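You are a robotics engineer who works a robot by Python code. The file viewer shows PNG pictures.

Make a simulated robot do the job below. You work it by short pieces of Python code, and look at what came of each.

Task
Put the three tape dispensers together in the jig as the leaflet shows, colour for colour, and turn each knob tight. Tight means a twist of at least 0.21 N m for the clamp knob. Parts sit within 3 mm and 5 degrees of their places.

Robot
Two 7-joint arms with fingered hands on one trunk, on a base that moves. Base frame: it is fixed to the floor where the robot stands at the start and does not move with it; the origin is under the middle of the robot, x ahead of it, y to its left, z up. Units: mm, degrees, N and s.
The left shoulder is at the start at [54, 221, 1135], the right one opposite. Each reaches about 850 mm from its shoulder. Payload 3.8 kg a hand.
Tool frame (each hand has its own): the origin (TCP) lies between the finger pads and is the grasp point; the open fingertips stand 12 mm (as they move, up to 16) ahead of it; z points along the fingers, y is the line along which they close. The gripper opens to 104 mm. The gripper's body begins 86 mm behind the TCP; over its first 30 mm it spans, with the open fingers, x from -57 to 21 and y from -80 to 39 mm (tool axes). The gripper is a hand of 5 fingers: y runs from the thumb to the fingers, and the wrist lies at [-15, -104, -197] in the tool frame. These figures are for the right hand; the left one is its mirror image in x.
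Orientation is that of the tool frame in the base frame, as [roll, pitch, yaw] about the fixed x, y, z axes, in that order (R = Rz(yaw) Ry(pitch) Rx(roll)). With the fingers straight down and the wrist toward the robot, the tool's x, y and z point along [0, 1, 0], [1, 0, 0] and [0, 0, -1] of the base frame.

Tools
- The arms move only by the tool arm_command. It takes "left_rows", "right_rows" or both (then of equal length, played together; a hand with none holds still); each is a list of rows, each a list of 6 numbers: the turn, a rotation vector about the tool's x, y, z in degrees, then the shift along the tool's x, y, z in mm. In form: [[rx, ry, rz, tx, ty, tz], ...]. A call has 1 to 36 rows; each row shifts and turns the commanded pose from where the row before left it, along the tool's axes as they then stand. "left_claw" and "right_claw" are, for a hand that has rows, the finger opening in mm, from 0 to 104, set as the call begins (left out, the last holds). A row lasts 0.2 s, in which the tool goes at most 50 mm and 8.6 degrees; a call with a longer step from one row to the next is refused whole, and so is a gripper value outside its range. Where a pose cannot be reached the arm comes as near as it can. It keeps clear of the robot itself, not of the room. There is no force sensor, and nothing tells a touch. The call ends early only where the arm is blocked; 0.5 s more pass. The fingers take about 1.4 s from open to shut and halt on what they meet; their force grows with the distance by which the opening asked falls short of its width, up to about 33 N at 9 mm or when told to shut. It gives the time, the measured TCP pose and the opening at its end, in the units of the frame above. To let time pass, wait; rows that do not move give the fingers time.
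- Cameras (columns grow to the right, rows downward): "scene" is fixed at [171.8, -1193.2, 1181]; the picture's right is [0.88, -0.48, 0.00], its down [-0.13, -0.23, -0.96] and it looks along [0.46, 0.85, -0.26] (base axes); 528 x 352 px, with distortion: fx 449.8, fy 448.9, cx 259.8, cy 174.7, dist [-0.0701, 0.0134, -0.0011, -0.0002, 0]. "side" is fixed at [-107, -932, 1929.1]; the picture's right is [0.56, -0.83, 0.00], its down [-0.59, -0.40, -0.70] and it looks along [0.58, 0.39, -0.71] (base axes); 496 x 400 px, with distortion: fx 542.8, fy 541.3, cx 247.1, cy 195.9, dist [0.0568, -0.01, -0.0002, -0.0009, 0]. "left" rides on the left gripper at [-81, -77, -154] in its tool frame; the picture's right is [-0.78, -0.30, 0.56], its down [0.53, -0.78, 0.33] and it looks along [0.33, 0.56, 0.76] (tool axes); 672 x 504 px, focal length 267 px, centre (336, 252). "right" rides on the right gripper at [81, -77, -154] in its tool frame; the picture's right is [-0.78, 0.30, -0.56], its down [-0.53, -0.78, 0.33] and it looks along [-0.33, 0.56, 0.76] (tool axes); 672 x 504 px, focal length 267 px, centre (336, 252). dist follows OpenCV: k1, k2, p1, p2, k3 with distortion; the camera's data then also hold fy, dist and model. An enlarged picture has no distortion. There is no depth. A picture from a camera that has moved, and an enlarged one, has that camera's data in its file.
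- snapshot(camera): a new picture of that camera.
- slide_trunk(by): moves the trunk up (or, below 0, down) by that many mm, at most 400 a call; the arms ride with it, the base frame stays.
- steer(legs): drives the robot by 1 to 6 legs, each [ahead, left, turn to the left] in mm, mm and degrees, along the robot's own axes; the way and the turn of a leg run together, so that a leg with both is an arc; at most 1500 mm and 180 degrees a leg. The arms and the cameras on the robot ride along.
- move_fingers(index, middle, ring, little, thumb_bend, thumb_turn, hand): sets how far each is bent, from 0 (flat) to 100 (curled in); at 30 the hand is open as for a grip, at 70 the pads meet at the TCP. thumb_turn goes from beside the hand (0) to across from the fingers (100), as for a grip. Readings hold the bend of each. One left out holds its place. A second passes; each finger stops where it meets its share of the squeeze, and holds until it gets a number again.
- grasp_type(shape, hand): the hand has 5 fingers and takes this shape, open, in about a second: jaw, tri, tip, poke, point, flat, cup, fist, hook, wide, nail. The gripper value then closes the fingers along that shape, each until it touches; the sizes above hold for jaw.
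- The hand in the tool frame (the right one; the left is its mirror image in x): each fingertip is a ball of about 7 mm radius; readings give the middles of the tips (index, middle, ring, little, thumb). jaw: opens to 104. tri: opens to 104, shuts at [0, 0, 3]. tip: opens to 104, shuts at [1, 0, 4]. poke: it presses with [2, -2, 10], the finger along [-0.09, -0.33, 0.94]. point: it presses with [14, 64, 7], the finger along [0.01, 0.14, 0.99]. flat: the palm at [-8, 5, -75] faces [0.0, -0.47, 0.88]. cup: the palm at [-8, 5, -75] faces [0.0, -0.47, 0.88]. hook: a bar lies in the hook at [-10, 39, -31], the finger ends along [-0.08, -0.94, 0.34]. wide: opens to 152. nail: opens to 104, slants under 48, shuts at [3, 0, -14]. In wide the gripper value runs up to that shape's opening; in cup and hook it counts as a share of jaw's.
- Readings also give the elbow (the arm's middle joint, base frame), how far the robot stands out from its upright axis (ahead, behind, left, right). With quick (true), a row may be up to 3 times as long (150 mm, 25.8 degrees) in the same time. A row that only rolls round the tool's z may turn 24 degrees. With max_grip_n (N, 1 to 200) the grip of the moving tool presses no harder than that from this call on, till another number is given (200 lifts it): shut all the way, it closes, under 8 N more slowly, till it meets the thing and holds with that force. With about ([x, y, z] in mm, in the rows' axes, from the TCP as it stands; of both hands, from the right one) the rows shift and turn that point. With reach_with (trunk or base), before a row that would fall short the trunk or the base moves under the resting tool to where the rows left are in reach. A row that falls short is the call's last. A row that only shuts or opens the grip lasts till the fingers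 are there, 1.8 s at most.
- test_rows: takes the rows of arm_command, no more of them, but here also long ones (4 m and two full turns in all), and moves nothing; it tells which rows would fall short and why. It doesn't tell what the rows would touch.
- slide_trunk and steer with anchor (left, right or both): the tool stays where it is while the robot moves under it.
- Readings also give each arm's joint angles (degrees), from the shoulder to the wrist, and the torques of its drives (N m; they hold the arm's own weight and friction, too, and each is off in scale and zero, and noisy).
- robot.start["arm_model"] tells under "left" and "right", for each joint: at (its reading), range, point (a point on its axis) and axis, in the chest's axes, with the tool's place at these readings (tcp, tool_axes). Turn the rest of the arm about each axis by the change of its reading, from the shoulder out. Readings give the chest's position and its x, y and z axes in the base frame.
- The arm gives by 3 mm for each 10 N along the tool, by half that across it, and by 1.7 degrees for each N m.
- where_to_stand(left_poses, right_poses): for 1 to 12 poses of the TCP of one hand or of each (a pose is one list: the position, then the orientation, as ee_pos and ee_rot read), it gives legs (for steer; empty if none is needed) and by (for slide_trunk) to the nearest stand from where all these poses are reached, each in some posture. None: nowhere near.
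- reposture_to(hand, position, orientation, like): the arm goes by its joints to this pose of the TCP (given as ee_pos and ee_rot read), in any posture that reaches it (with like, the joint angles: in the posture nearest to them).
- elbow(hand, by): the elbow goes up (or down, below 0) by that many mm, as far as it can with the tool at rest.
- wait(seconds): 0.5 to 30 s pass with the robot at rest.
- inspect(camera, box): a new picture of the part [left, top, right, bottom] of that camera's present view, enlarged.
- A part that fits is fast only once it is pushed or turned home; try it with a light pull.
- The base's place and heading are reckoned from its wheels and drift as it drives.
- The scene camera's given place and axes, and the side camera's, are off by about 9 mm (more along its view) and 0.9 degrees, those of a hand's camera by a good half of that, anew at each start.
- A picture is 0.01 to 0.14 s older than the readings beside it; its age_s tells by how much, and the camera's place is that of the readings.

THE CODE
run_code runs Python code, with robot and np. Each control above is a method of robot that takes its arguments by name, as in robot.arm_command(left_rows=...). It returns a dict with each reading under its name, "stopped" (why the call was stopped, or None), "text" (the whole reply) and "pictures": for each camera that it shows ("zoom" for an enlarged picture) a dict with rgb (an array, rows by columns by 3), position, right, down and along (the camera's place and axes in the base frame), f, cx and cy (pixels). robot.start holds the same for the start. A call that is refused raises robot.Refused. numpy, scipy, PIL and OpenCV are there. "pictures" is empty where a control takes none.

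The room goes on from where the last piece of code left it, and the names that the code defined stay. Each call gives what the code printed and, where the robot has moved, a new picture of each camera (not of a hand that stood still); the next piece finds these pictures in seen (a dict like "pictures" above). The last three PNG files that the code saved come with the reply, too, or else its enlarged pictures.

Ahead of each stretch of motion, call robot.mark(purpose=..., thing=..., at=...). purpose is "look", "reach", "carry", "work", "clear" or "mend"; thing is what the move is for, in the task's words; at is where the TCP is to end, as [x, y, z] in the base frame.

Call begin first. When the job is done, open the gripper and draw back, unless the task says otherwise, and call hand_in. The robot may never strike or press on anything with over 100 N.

Request:
begin()

```text
The code runs in /workdir/runs/start0.
time_s: 0.0
left_ee_pos: [495.9, -36.5, 979.9]
left_ee_rot: [-180.0, 0.0, 89.9]
left_finger_gap: 103.7
left_shape: jaw
left_bend: [30.0, 30.0, 30.0, 30.0, 30.0, 97.0]
left_fingertips: [[-7.2, 58.0, 3.1], [10.6, 58.0, 4.2], [28.3, 59.7, 0.2], [43.5, 56.8, -18.6], [-0.2, -59.2, 3.0]]
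left_joint angles: [47.3, -12.6, -34.4, 106.9, -10.6, -115.0, 30.7]
left_joint torques: [11.62, -5.47, 2.33, 4.41, -0.32, 0.59, -0.12]
left_elbow: [249.9, 140.0, 929.6]
right_ee_pos: [338.3, -476.0, 979.3]
right_ee_rot: [-180.0, 0.0, 89.9]
right_finger_gap: 103.9
right_shape: jaw
right_bend: [30.0, 30.0, 30.0, 30.0, 30.0, 97.0]
right_fingertips: [[5.3, 58.2, 3.3], [-10.7, 58.7, 4.2], [-27.8, 59.4, 0.3], [-42.9, 57.0, -18.9], [0.0, -58.9, 2.1]]
right_joint angles: [-16.9, 46.2, 62.1, 127.8, 70.9, -95.6, -2.3]
right_joint torques: [3.06, 10.18, 5.99, 2.18, 0.16, 0.77, 0.03]
right_elbow: [-14.3, -450.1, 964.1]
trunk travel left (down, up): [-214.0, 242.0]
robot x, y, heading: [1.7, -1.8, 0.0]
stands out: [572.0, 316.0, 290.0, 539.0]
chest position: [13.8, -0.2, 1140.5]
chest axes: [[0.9881, 0.0, -0.1539], [0.0, 1.0, 0.0001], [0.1539, -0.0001, 0.9881]]
at 0 s; pictures: scene, right, left, side
```

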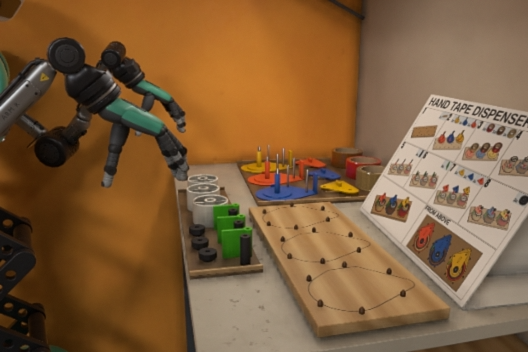

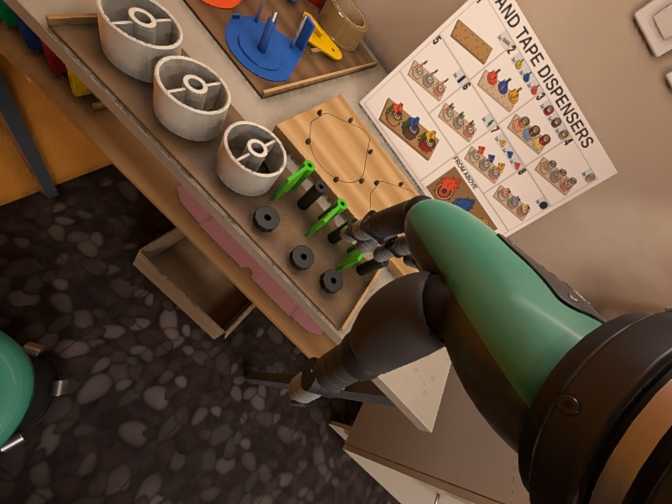

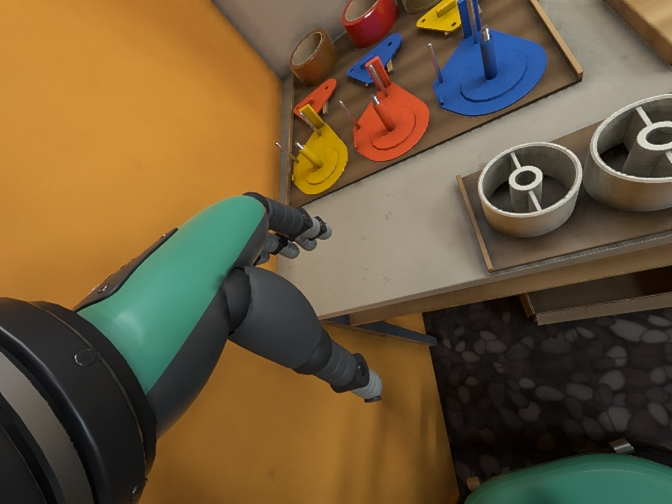

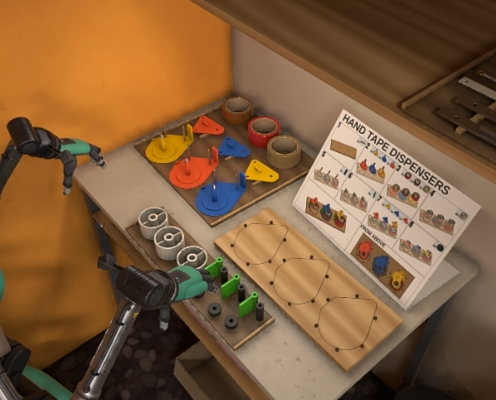

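```python
from PIL import Image
import cv2, os
print(os.getcwd())
print(robot.start.keys())
def save(p,name,scale=1):
    im=Image.fromarray(p['rgb'].astype(np.uint8))
    if scale!=1: im=im.resize((int(im.width*scale),int(im.height*scale)),Image.LANCZOS)
    im.save(name)
r=robot.inspect(camera='scene',box=[360,85,528,310]); z=r['pictures']['zoom']; print(z['rgb'].shape, {k:v for k,v in z.items() if k!='rgb'}); save(z,'a.png')
r=robot.inspect(camera='side',box=[285,100,490,315]); z=r['pictures']['zoom']; print(z['rgb'].shape); save(z,'b.png')
r=robot.inspect(camera='right',box=[355,0,625,240]); z=r['pictures']['zoom']; print(z['rgb'].shape); save(z,'c.png')
print(r['text'])
```

```text
/workdir/runs/start0
dict_keys(['stopped', 'text', 'time_s', 'left_ee_pos', 'left_ee_rot', 'left_finger_gap', 'left_shape', 'left_bend', 'left_fingertips', 'left_joint angles', 'left_joint torques', 'left_elbow', 'right_ee_pos', 'right_ee_rot', 'right_finger_gap', 'right_shape', 'right_bend', 'right_fingertips', 'right_joint angles', 'right_joint torques', 'right_elbow', 'trunk travel left (down, up)', 'robot x, y, heading', 'stands out', 'chest position', 'chest axes', 'pictures', 'arm_model'])
(354, 528, 3) {'position': array([  171.8, -1193.2,  1181. ]), 'right': array([ 0.8766, -0.4813,  0.    ]), 'down': array([-0.1262, -0.2299, -0.965 ]), 'along': array([ 0.4645,  0.8459, -0.2623]), 'f': 685.6, 'cx': 100.0, 'cy': 140.4, 'age_s': 0.129}
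(394, 496, 3)
(504, 672, 3)
2.10 times; it has an f, cx and cy of its own
at 0 s; pictures: a.png, b.png, c.png
```

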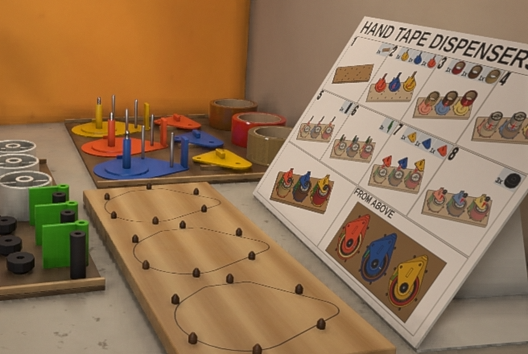

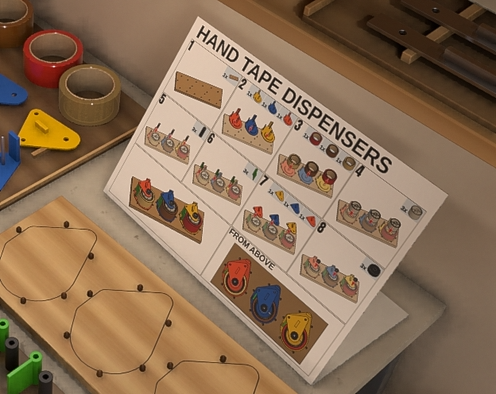

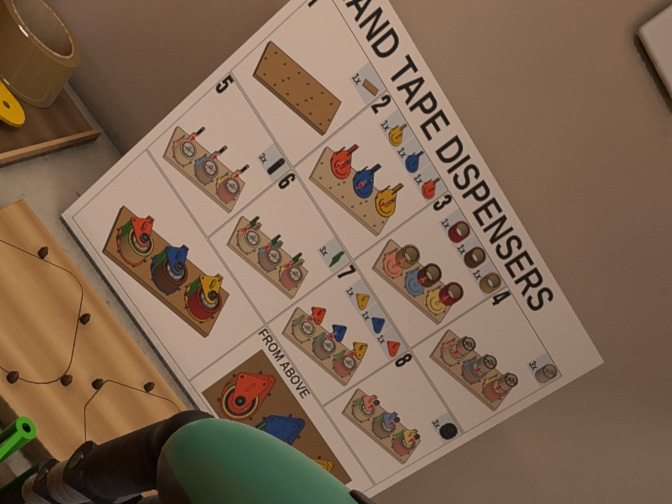

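```python
def zoom(cam,box):
    return robot.inspect(camera=cam,box=[int(b) for b in box])['pictures']['zoom']
def proj(p,X):
    X=np.atleast_2d(np.array(X,float))-p['position']
    x=X@p['right']; y=X@p['down']; z=X@p['along']
    u=x/z; v=y/z
    if 'dist' in p and p['dist'] is not None:
        k1,k2,p1,p2,k3=p['dist']; r2=u*u+v*v
        g=1+k1*r2+k2*r2**2+k3*r2**3
        u,v=u*g+2*p1*u*v+p2*(r2+2*u*u), v*g+p1*(r2+2*v*v)+2*p2*u*v
    return np.stack([p['cx']+p['f']*u,p['cy']+p.get('fy',p['f'])*v],-1)
def ray(p,uv):
    u=(uv[0]-p['cx'])/p['f']; v=(uv[1]-p['cy'])/p.get('fy',p['f'])
    if 'dist' in p and p['dist'] is not None:
        K=np.eye(3); q=cv2.undistortPoints(np.array([[[u,v]]],float),K,np.array(p['dist'],float)); u,v=q[0,0]
    d=p['right']*u+p['down']*v+p['along']
    return np.array(p['position'],float),d/np.linalg.norm(d)
def tri(*obs):
    A=np.zeros((3,3));b=np.zeros(3);R=[]
    for p,uv in obs:
        o,d=ray(p,uv);M=np.eye(3)-np.outer(d,d);A+=M;b+=M@o;R.append((o,M))
    X=np.linalg.solve(A,b)
    return X,[round(float(np.linalg.norm(M@(X-o))),1) for o,M in R]
def onz(p,uv,z):
    o,d=ray(p,uv); return o+d*(z-o[2])/d[2]
S=robot.start['pictures']
for c in S: print(c,{k:v for k,v in S[c].items() if k!='rgb'})
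za=zoom('right',[455,45,567,129]); zb=zoom('right',[460,105,572,189]); zc=zoom('right',[375,60,487,165])
for z,n in((za,'a'),(zb,'b'),(zc,'c')):
    im=Image.fromarray(z['rgb']).resize((1344,1008),Image.LANCZOS).rotate(55,Image.BICUBIC,expand=False); im.save(n+'.png')
```

```text
scene {'position': array([  171.8, -1193.2,  1181. ]), 'right': array([ 0.8766, -0.4813,  0.    ]), 'down': array([-0.1262, -0.2299, -0.965 ]), 'along': array([ 0.4645,  0.8459, -0.2623]), 'f': 449.8, 'cx': 259.8, 'cy': 174.7, 'fy': 448.9, 'dist': array([-0.0701,  0.0134, -0.0011, -0.0002,  0.    ]), 'model': 'radial', 'age_s': 0.129}
right {'position': array([ 262.3, -394.5, 1133.4]), 'right': array([ 0.295 , -0.7765,  0.5569]), 'down': array([-0.7772, -0.534 , -0.3329]), 'along': array([ 0.5559, -0.3346, -0.7609]), 'f': 266.9, 'cx': 336.0, 'cy': 252.0, 'age_s': 0.141}
left {'position': array([ 418.6, -118.9, 1135.1]), 'right': array([-0.296 , -0.7769, -0.5557]), 'down': array([-0.7783,  0.5335, -0.3313]), 'along': array([ 0.5539,  0.3343, -0.7625]), 'f': 266.9, 'cx': 336.0, 'cy': 252.0, 'age_s': 0.131}
side {'position': array([-107. , -932. , 1929.1]), 'right': array([ 0.5638, -0.8259,  0.    ]), 'down': array([-0.59  , -0.4028, -0.6997]), 'along': array([ 0.5779,  0.3945, -0.7144]), 'f': 542.8, 'cx': 247.1, 'cy': 195.9, 'fy': 541.3, 'dist': array([ 0.0568, -0.01  , -0.0002, -0.0009,  0.    ]), 'model': 'radial', 'age_s': 0.126}
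at 0 s; pictures: a.png, b.png, c.png
```

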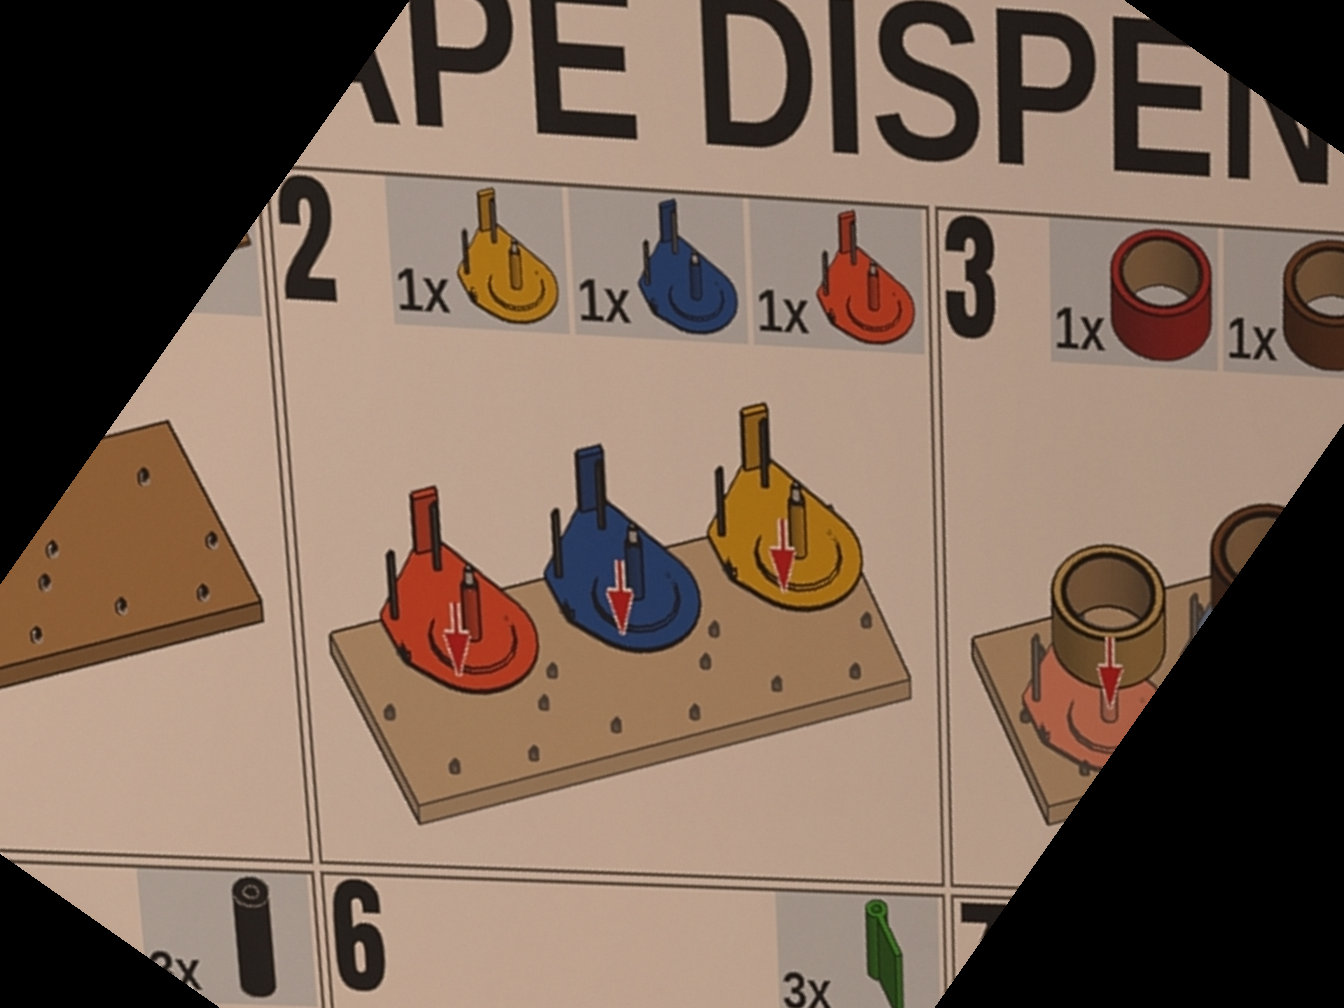

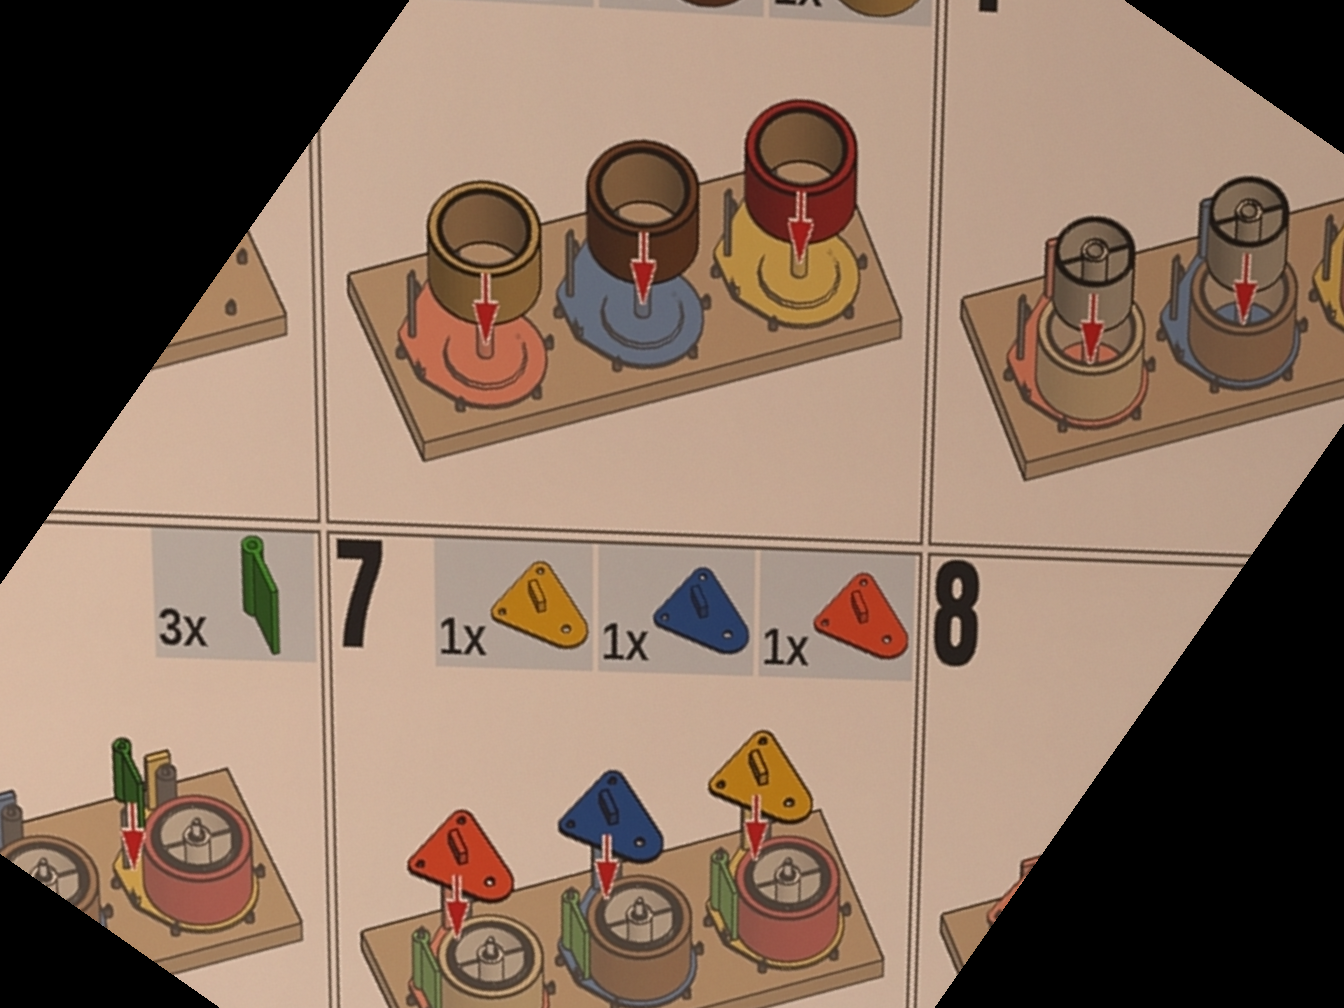

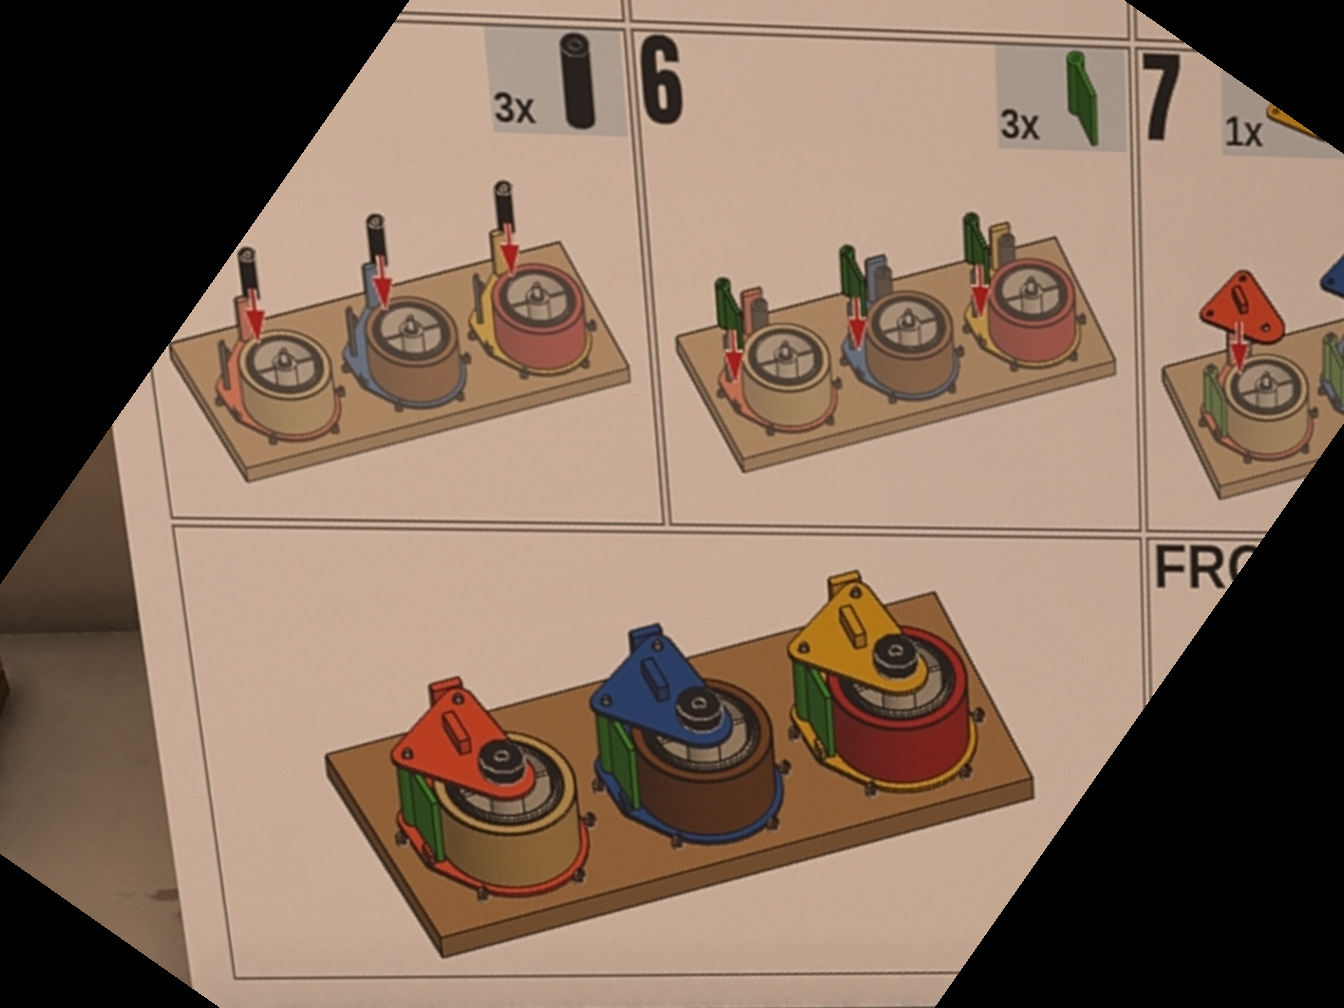

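```python
za=zoom('right',[490,135,602,219]); 
Image.fromarray(za['rgb']).resize((1344,1008),Image.LANCZOS).rotate(55,Image.BICUBIC).save('a.png')
zb=zoom('side',[345,225,428,292]); save(zb,'b.png',2.5)
zc=zoom('scene',[405,215,493,290]); save(zc,'c.png',2.5)
```

```text
at 0 s; pictures: a.png, b.png, c.png
```

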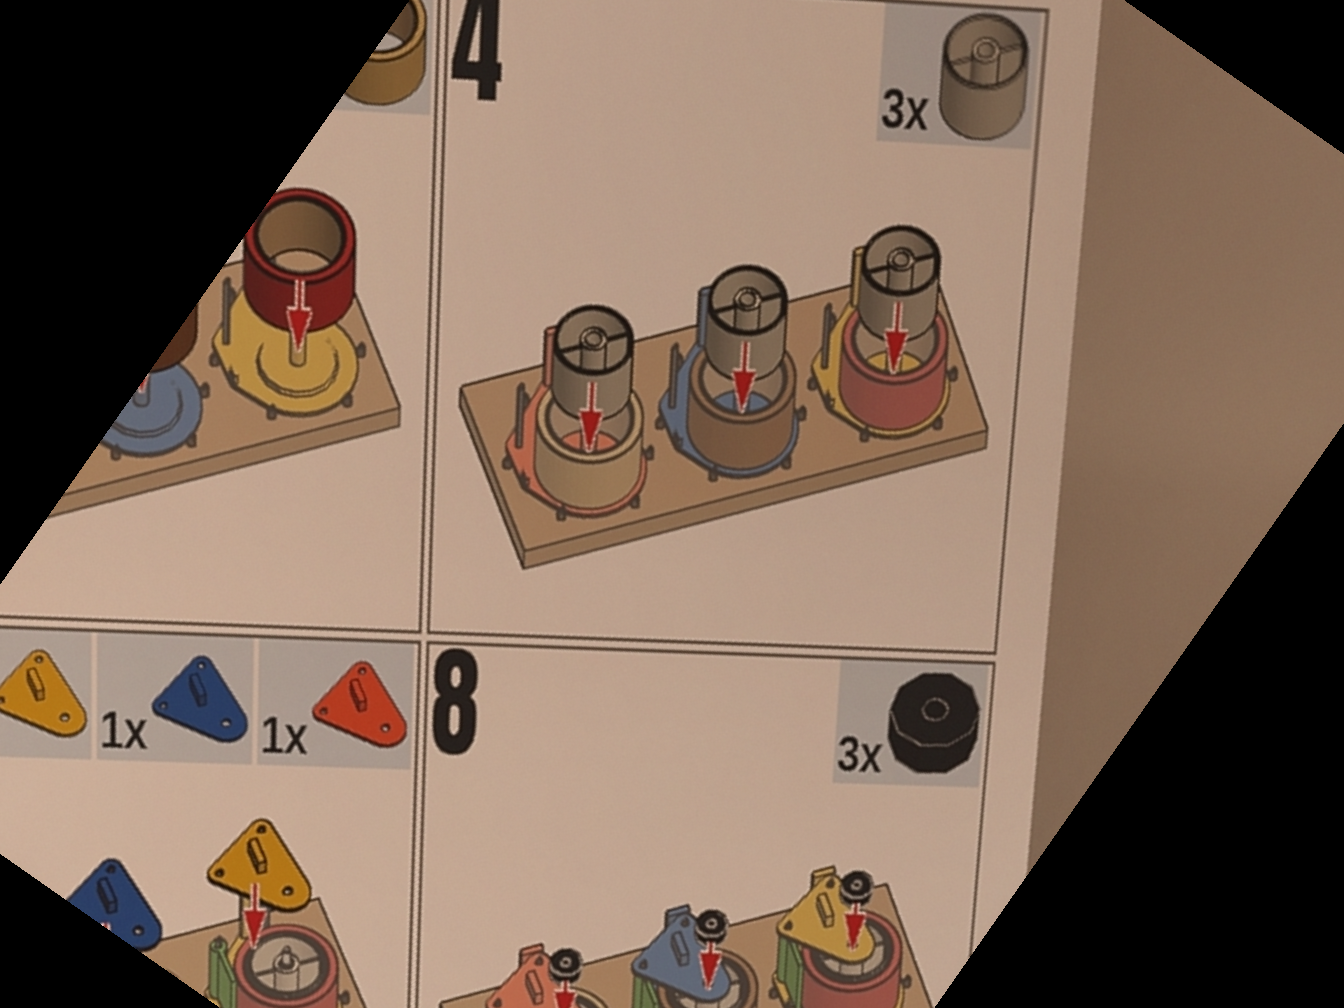

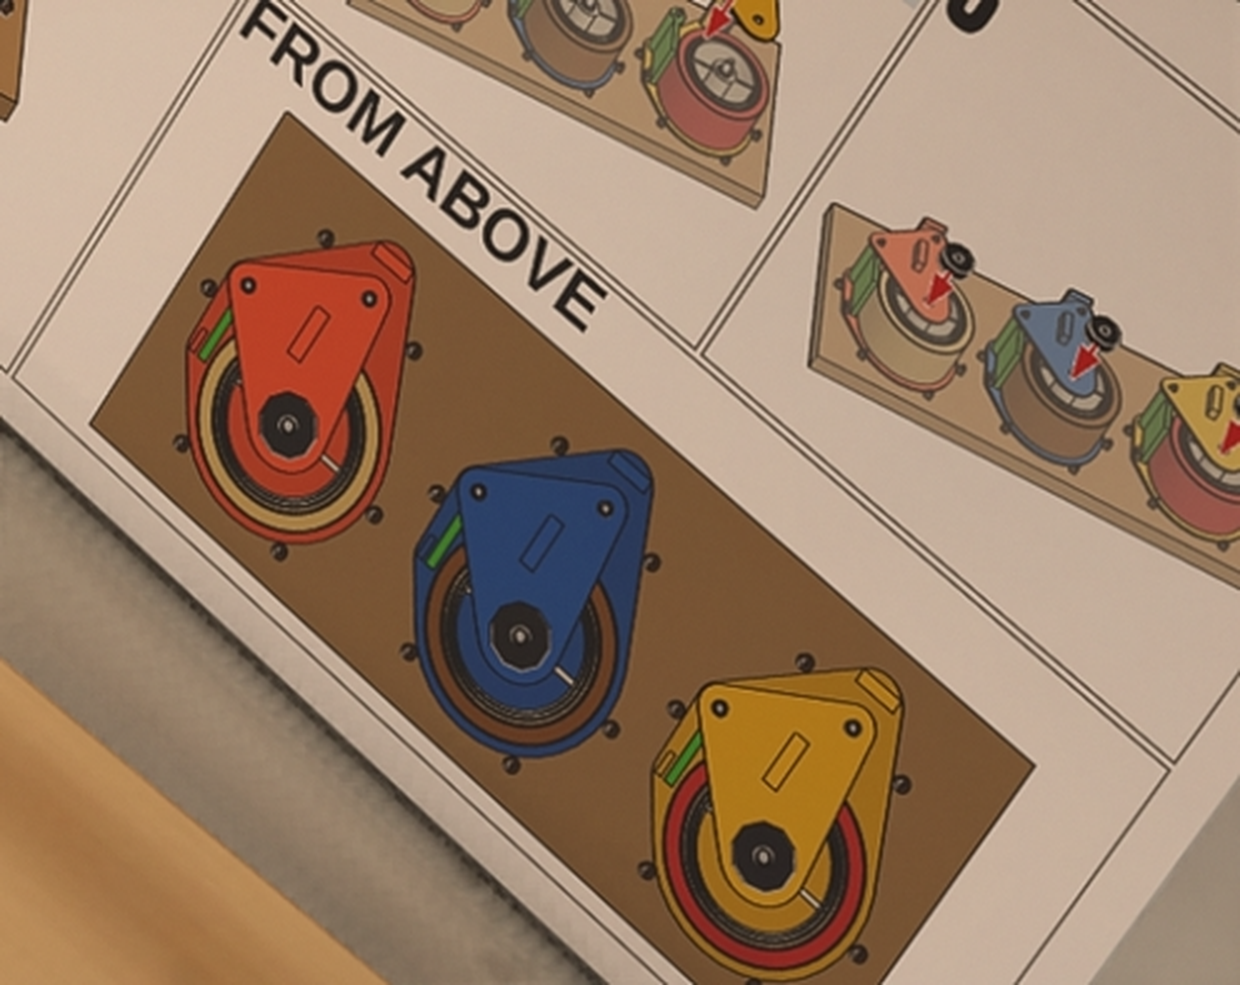

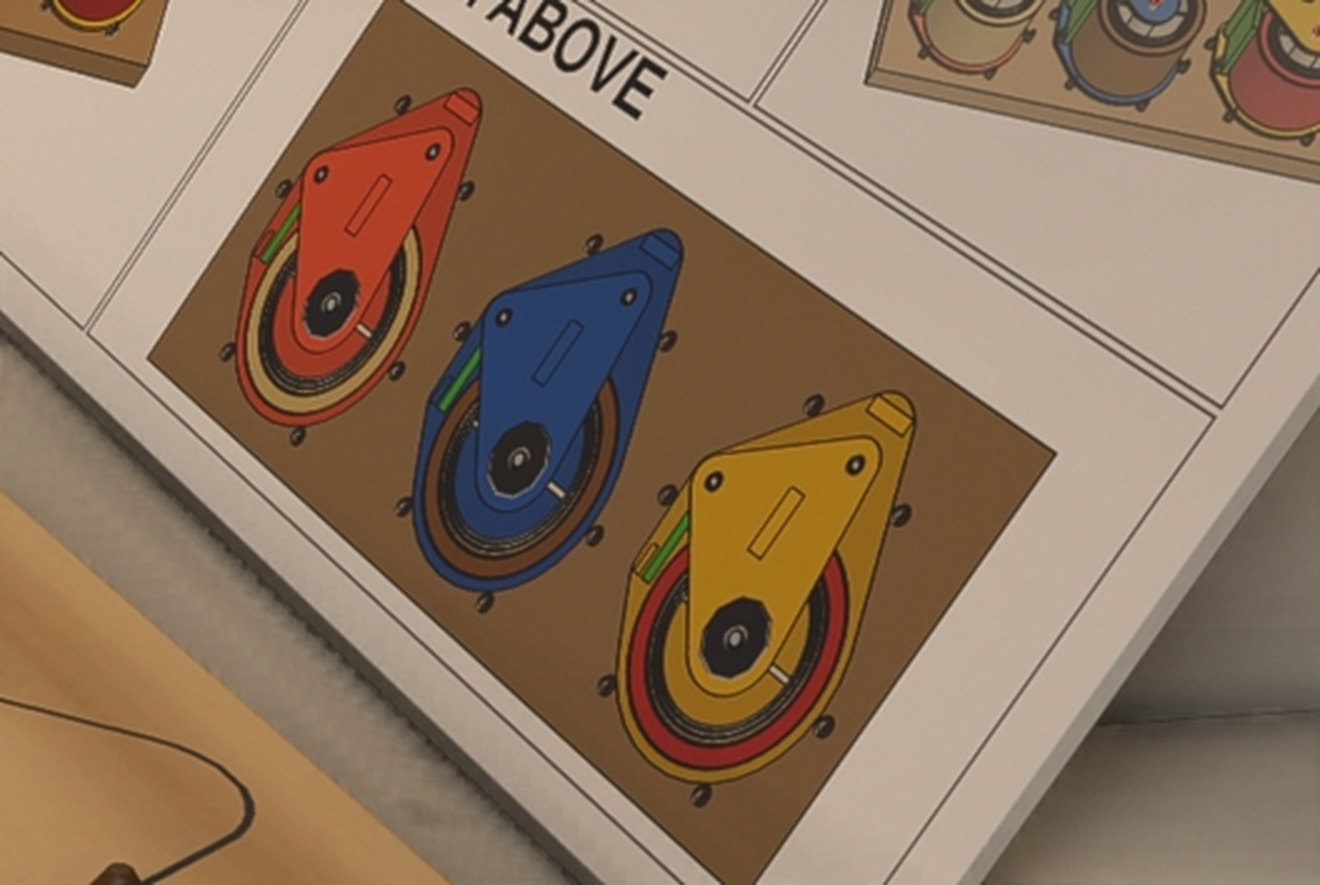

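```python
za=zoom('side',[130,90,320,230]); save(za,'a.png',2.5)
zb=zoom('scene',[170,165,290,285]); save(zb,'b.png',2.5)
zc=zoom('scene',[230,135,390,215]); save(zc,'c.png',2.5)
```

```text
at 0 s; pictures: a.png, b.png, c.png
```

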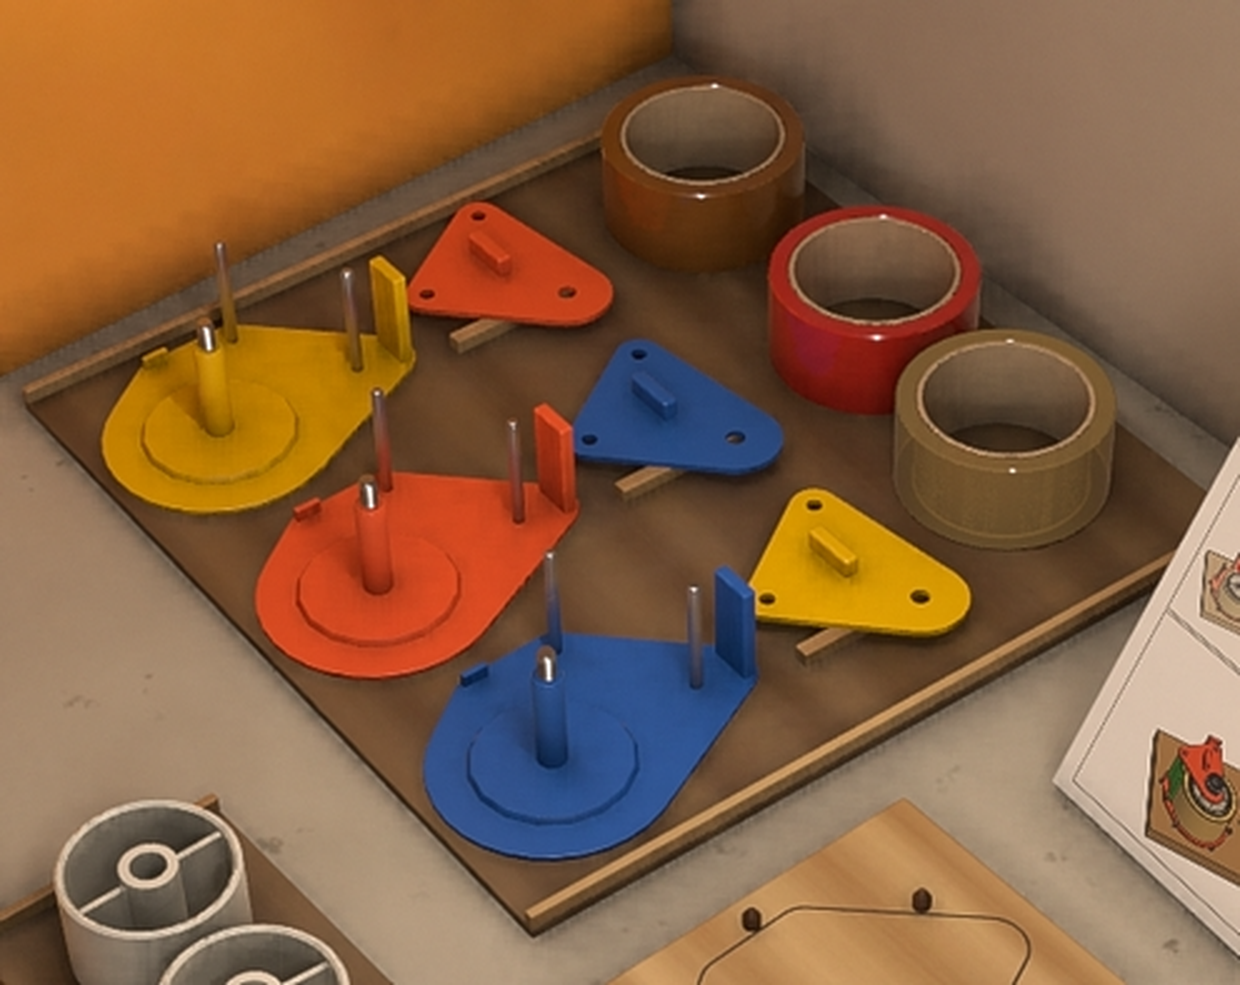

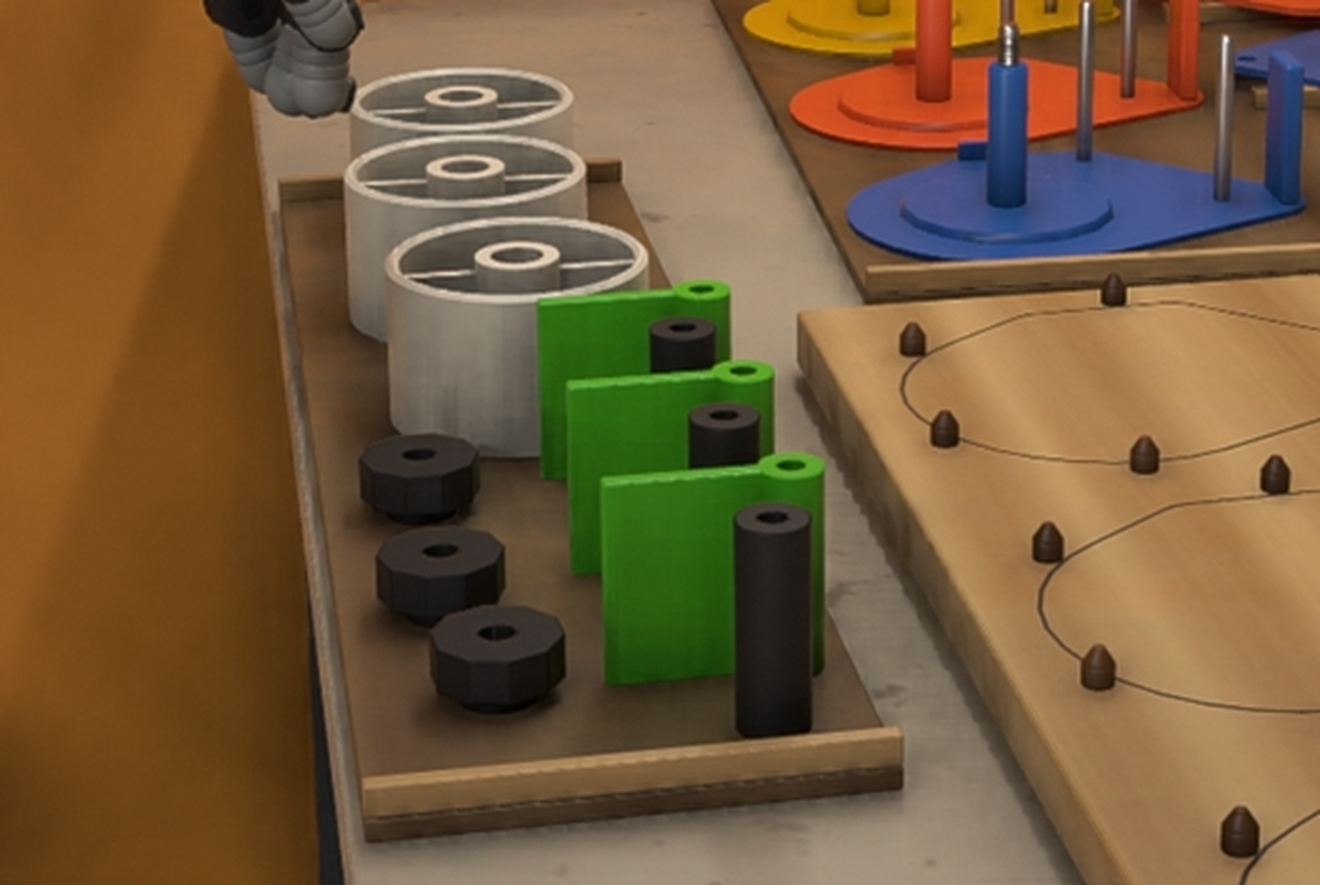

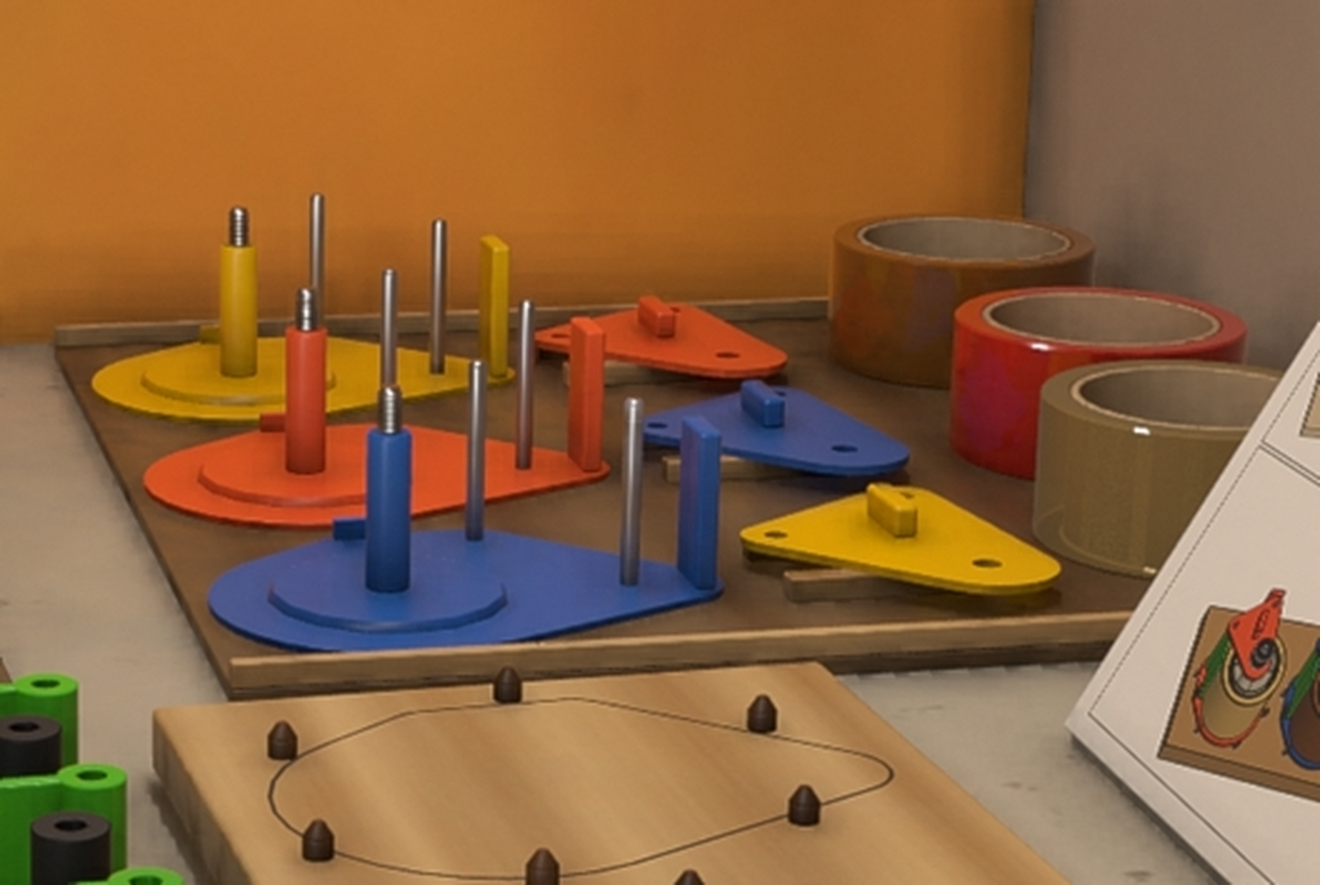

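```python
import time, pickle
SZ={'scene':(528,352),'side':(496,400),'left':(672,504),'right':(672,504)}
def mosaic(cam,box,k=6):
    W,H=SZ[cam]; w=W/k; h=H/k
    nx=max(1,int(np.ceil((box[2]-box[0])/(w*0.9)))); ny=max(1,int(np.ceil((box[3]-box[1])/(h*0.9))))
    xs=np.linspace(box[0],max(box[0],box[2]-w),nx); ys=np.linspace(box[1],max(box[1],box[3]-h),ny)
    T=[]
    for y in ys:
        for x in xs:
            x0=int(np.clip(round(x),0,W-int(w))); y0=int(np.clip(round(y),0,H-int(h)))
            T.append(zoom(cam,[x0,y0,x0+int(w),y0+int(h)]))
    f=T[0]['f']
    umin=min(-t['cx']/t['f'] for t in T); vmin=min(-t['cy']/t['f'] for t in T)
    umax=max((t['rgb'].shape[1]-t['cx'])/t['f'] for t in T); vmax=max((t['rgb'].shape[0]-t['cy'])/t['f'] for t in T)
    cx=-umin*f; cy=-vmin*f; Wm=int((umax-umin)*f); Hm=int((vmax-vmin)*f)
    acc=np.zeros((Hm,Wm,3),np.float32); wt=np.zeros((Hm,Wm),np.float32)
    for t in T:
        s=f/t['f']; M=np.array([[s,0,cx-s*t['cx']+0.5*(s-1)],[0,s,cy-s*t['cy']+0.5*(s-1)]])
        hh,ww=t['rgb'].shape[:2]
        m=np.minimum.outer(np.minimum(np.arange(hh),np.arange(hh)[::-1]),np.minimum(np.arange(ww),np.arange(ww)[::-1])).astype(np.float32)
        m=np.clip(m,0,20)
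        a=cv2.warpAffine(t['rgb'].astype(np.float32),M,(Wm,Hm),flags=cv2.INTER_CUBIC); b=cv2.warpAffine(m,M,(Wm,Hm))
        acc+=a*b[...,None]; wt+=b
    out={k:T[0][k] for k in('position','right','down','along')}
    out.update(f=f,cx=cx,cy=cy,cam=cam,rgb=np.clip(acc/np.maximum(wt,1e-6)[...,None],0,255).astype(np.uint8))
    return out
t=time.time()
M0={}
M0['side']=mosaic('side',[70,85,420,395]); print(time.time()-t,M0['side']['rgb'].shape)
M0['scene']=mosaic('scene',[165,135,465,350]); print(time.time()-t,M0['scene']['rgb'].shape)
M0['right']=mosaic('right',[40,0,440,340]); print(time.time()-t,M0['right']['rgb'].shape)
M0['left']=mosaic('left',[260,0,672,420]); print(time.time()-t,M0['left']['rgb'].shape)
pickle.dump(M0,open('M0.pkl','wb'))
save(M0['side'],'a.png',0.75);save(M0['scene'],'b.png',0.8);save(M0['right'],'c.png',0.6)
print(robot.start['arm_model'])
```

```text
22.40218734741211 (1842, 2086, 3)
35.308075189590454 (1319, 1835, 3)
54.23137092590332 (2040, 2400, 3)
81.92654657363892 (2520, 2472, 3)
{'left': {'at': [47.29, -12.63, -34.36, 106.93, -10.58, -115.0, 30.73], 'range': [[-66.0, 170.0], [-23.0, 147.0], [-147.0, 147.0], [2.0, 144.0], [-164.0, 164.0], [-115.0, 115.0], [-172.0, 172.0]], 'point': [[39.8, 152.2, 0.2], [39.8, 221.3, 0.2], [102.6, 202.1, -57.8], [263.1, 141.1, -172.6], [312.6, 81.5, -95.8], [366.1, -21.8, 94.5], [405.5, -21.7, 56.1]], 'axis': [[0.0, -1.0, 0.0001], [0.6781, 0.0001, 0.7349], [-0.7171, 0.2188, 0.6617], [-0.5155, -0.8055, -0.2923], [-0.2399, 0.4631, -0.8532], [-0.3557, -0.8597, -0.3666], [-0.7173, -0.0004, 0.6968]], 'slides': [False, False, False, False, False, False, False], 'tcp': [499.6, -36.7, -84.4], 'tool_axes': [[-0.0005, 1.0, 0.0], [0.9881, 0.0004, 0.1535], [0.1535, 0.0001, -0.9881]]}, 'right': {'at': [-16.92, 46.23, 62.14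, 127.85, 70.91, -95.57, -2.3], 'range': [[-66.0, 170.0], [-23.0, 147.0], [-147.0, 147.0], [2.0, 144.0], [-164.0, 164.0], [-115.0, 115.0], [-172.0, 172.0]], 'point': [[39.8, -151.9, 0.3], [39.8, -220.9, 0.3], [22.1, -284.2, -57.7], [-0.3, -449.9, -178.9], [71.9, -482.1, -103.8], [210.9, -490.9, 70.4], [250.3, -490.9, 32.1]], 'axis': [[0.0, -1.0, 0.0001], [-0.9568, 0.0001, 0.2908], [-0.2012, -0.7222, -0.6618], [-0.7478, -0.3232, 0.58], [0.6231, -0.0398, 0.7811], [-0.0278, -0.9992, -0.0287], [0.7175, 0.0, -0.6966]], 'slides': [False, False, False, False, False, False, False], 'tcp': [344.4, -475.9, -108.4], 'tool_axes': [[-0.0001, 1.0, -0.0001], [0.9881, 0.0001, 0.1538], [0.1538, -0.0001, -0.9881]]}}
at 0 s; pictures: a.png, b.png, c.png
```

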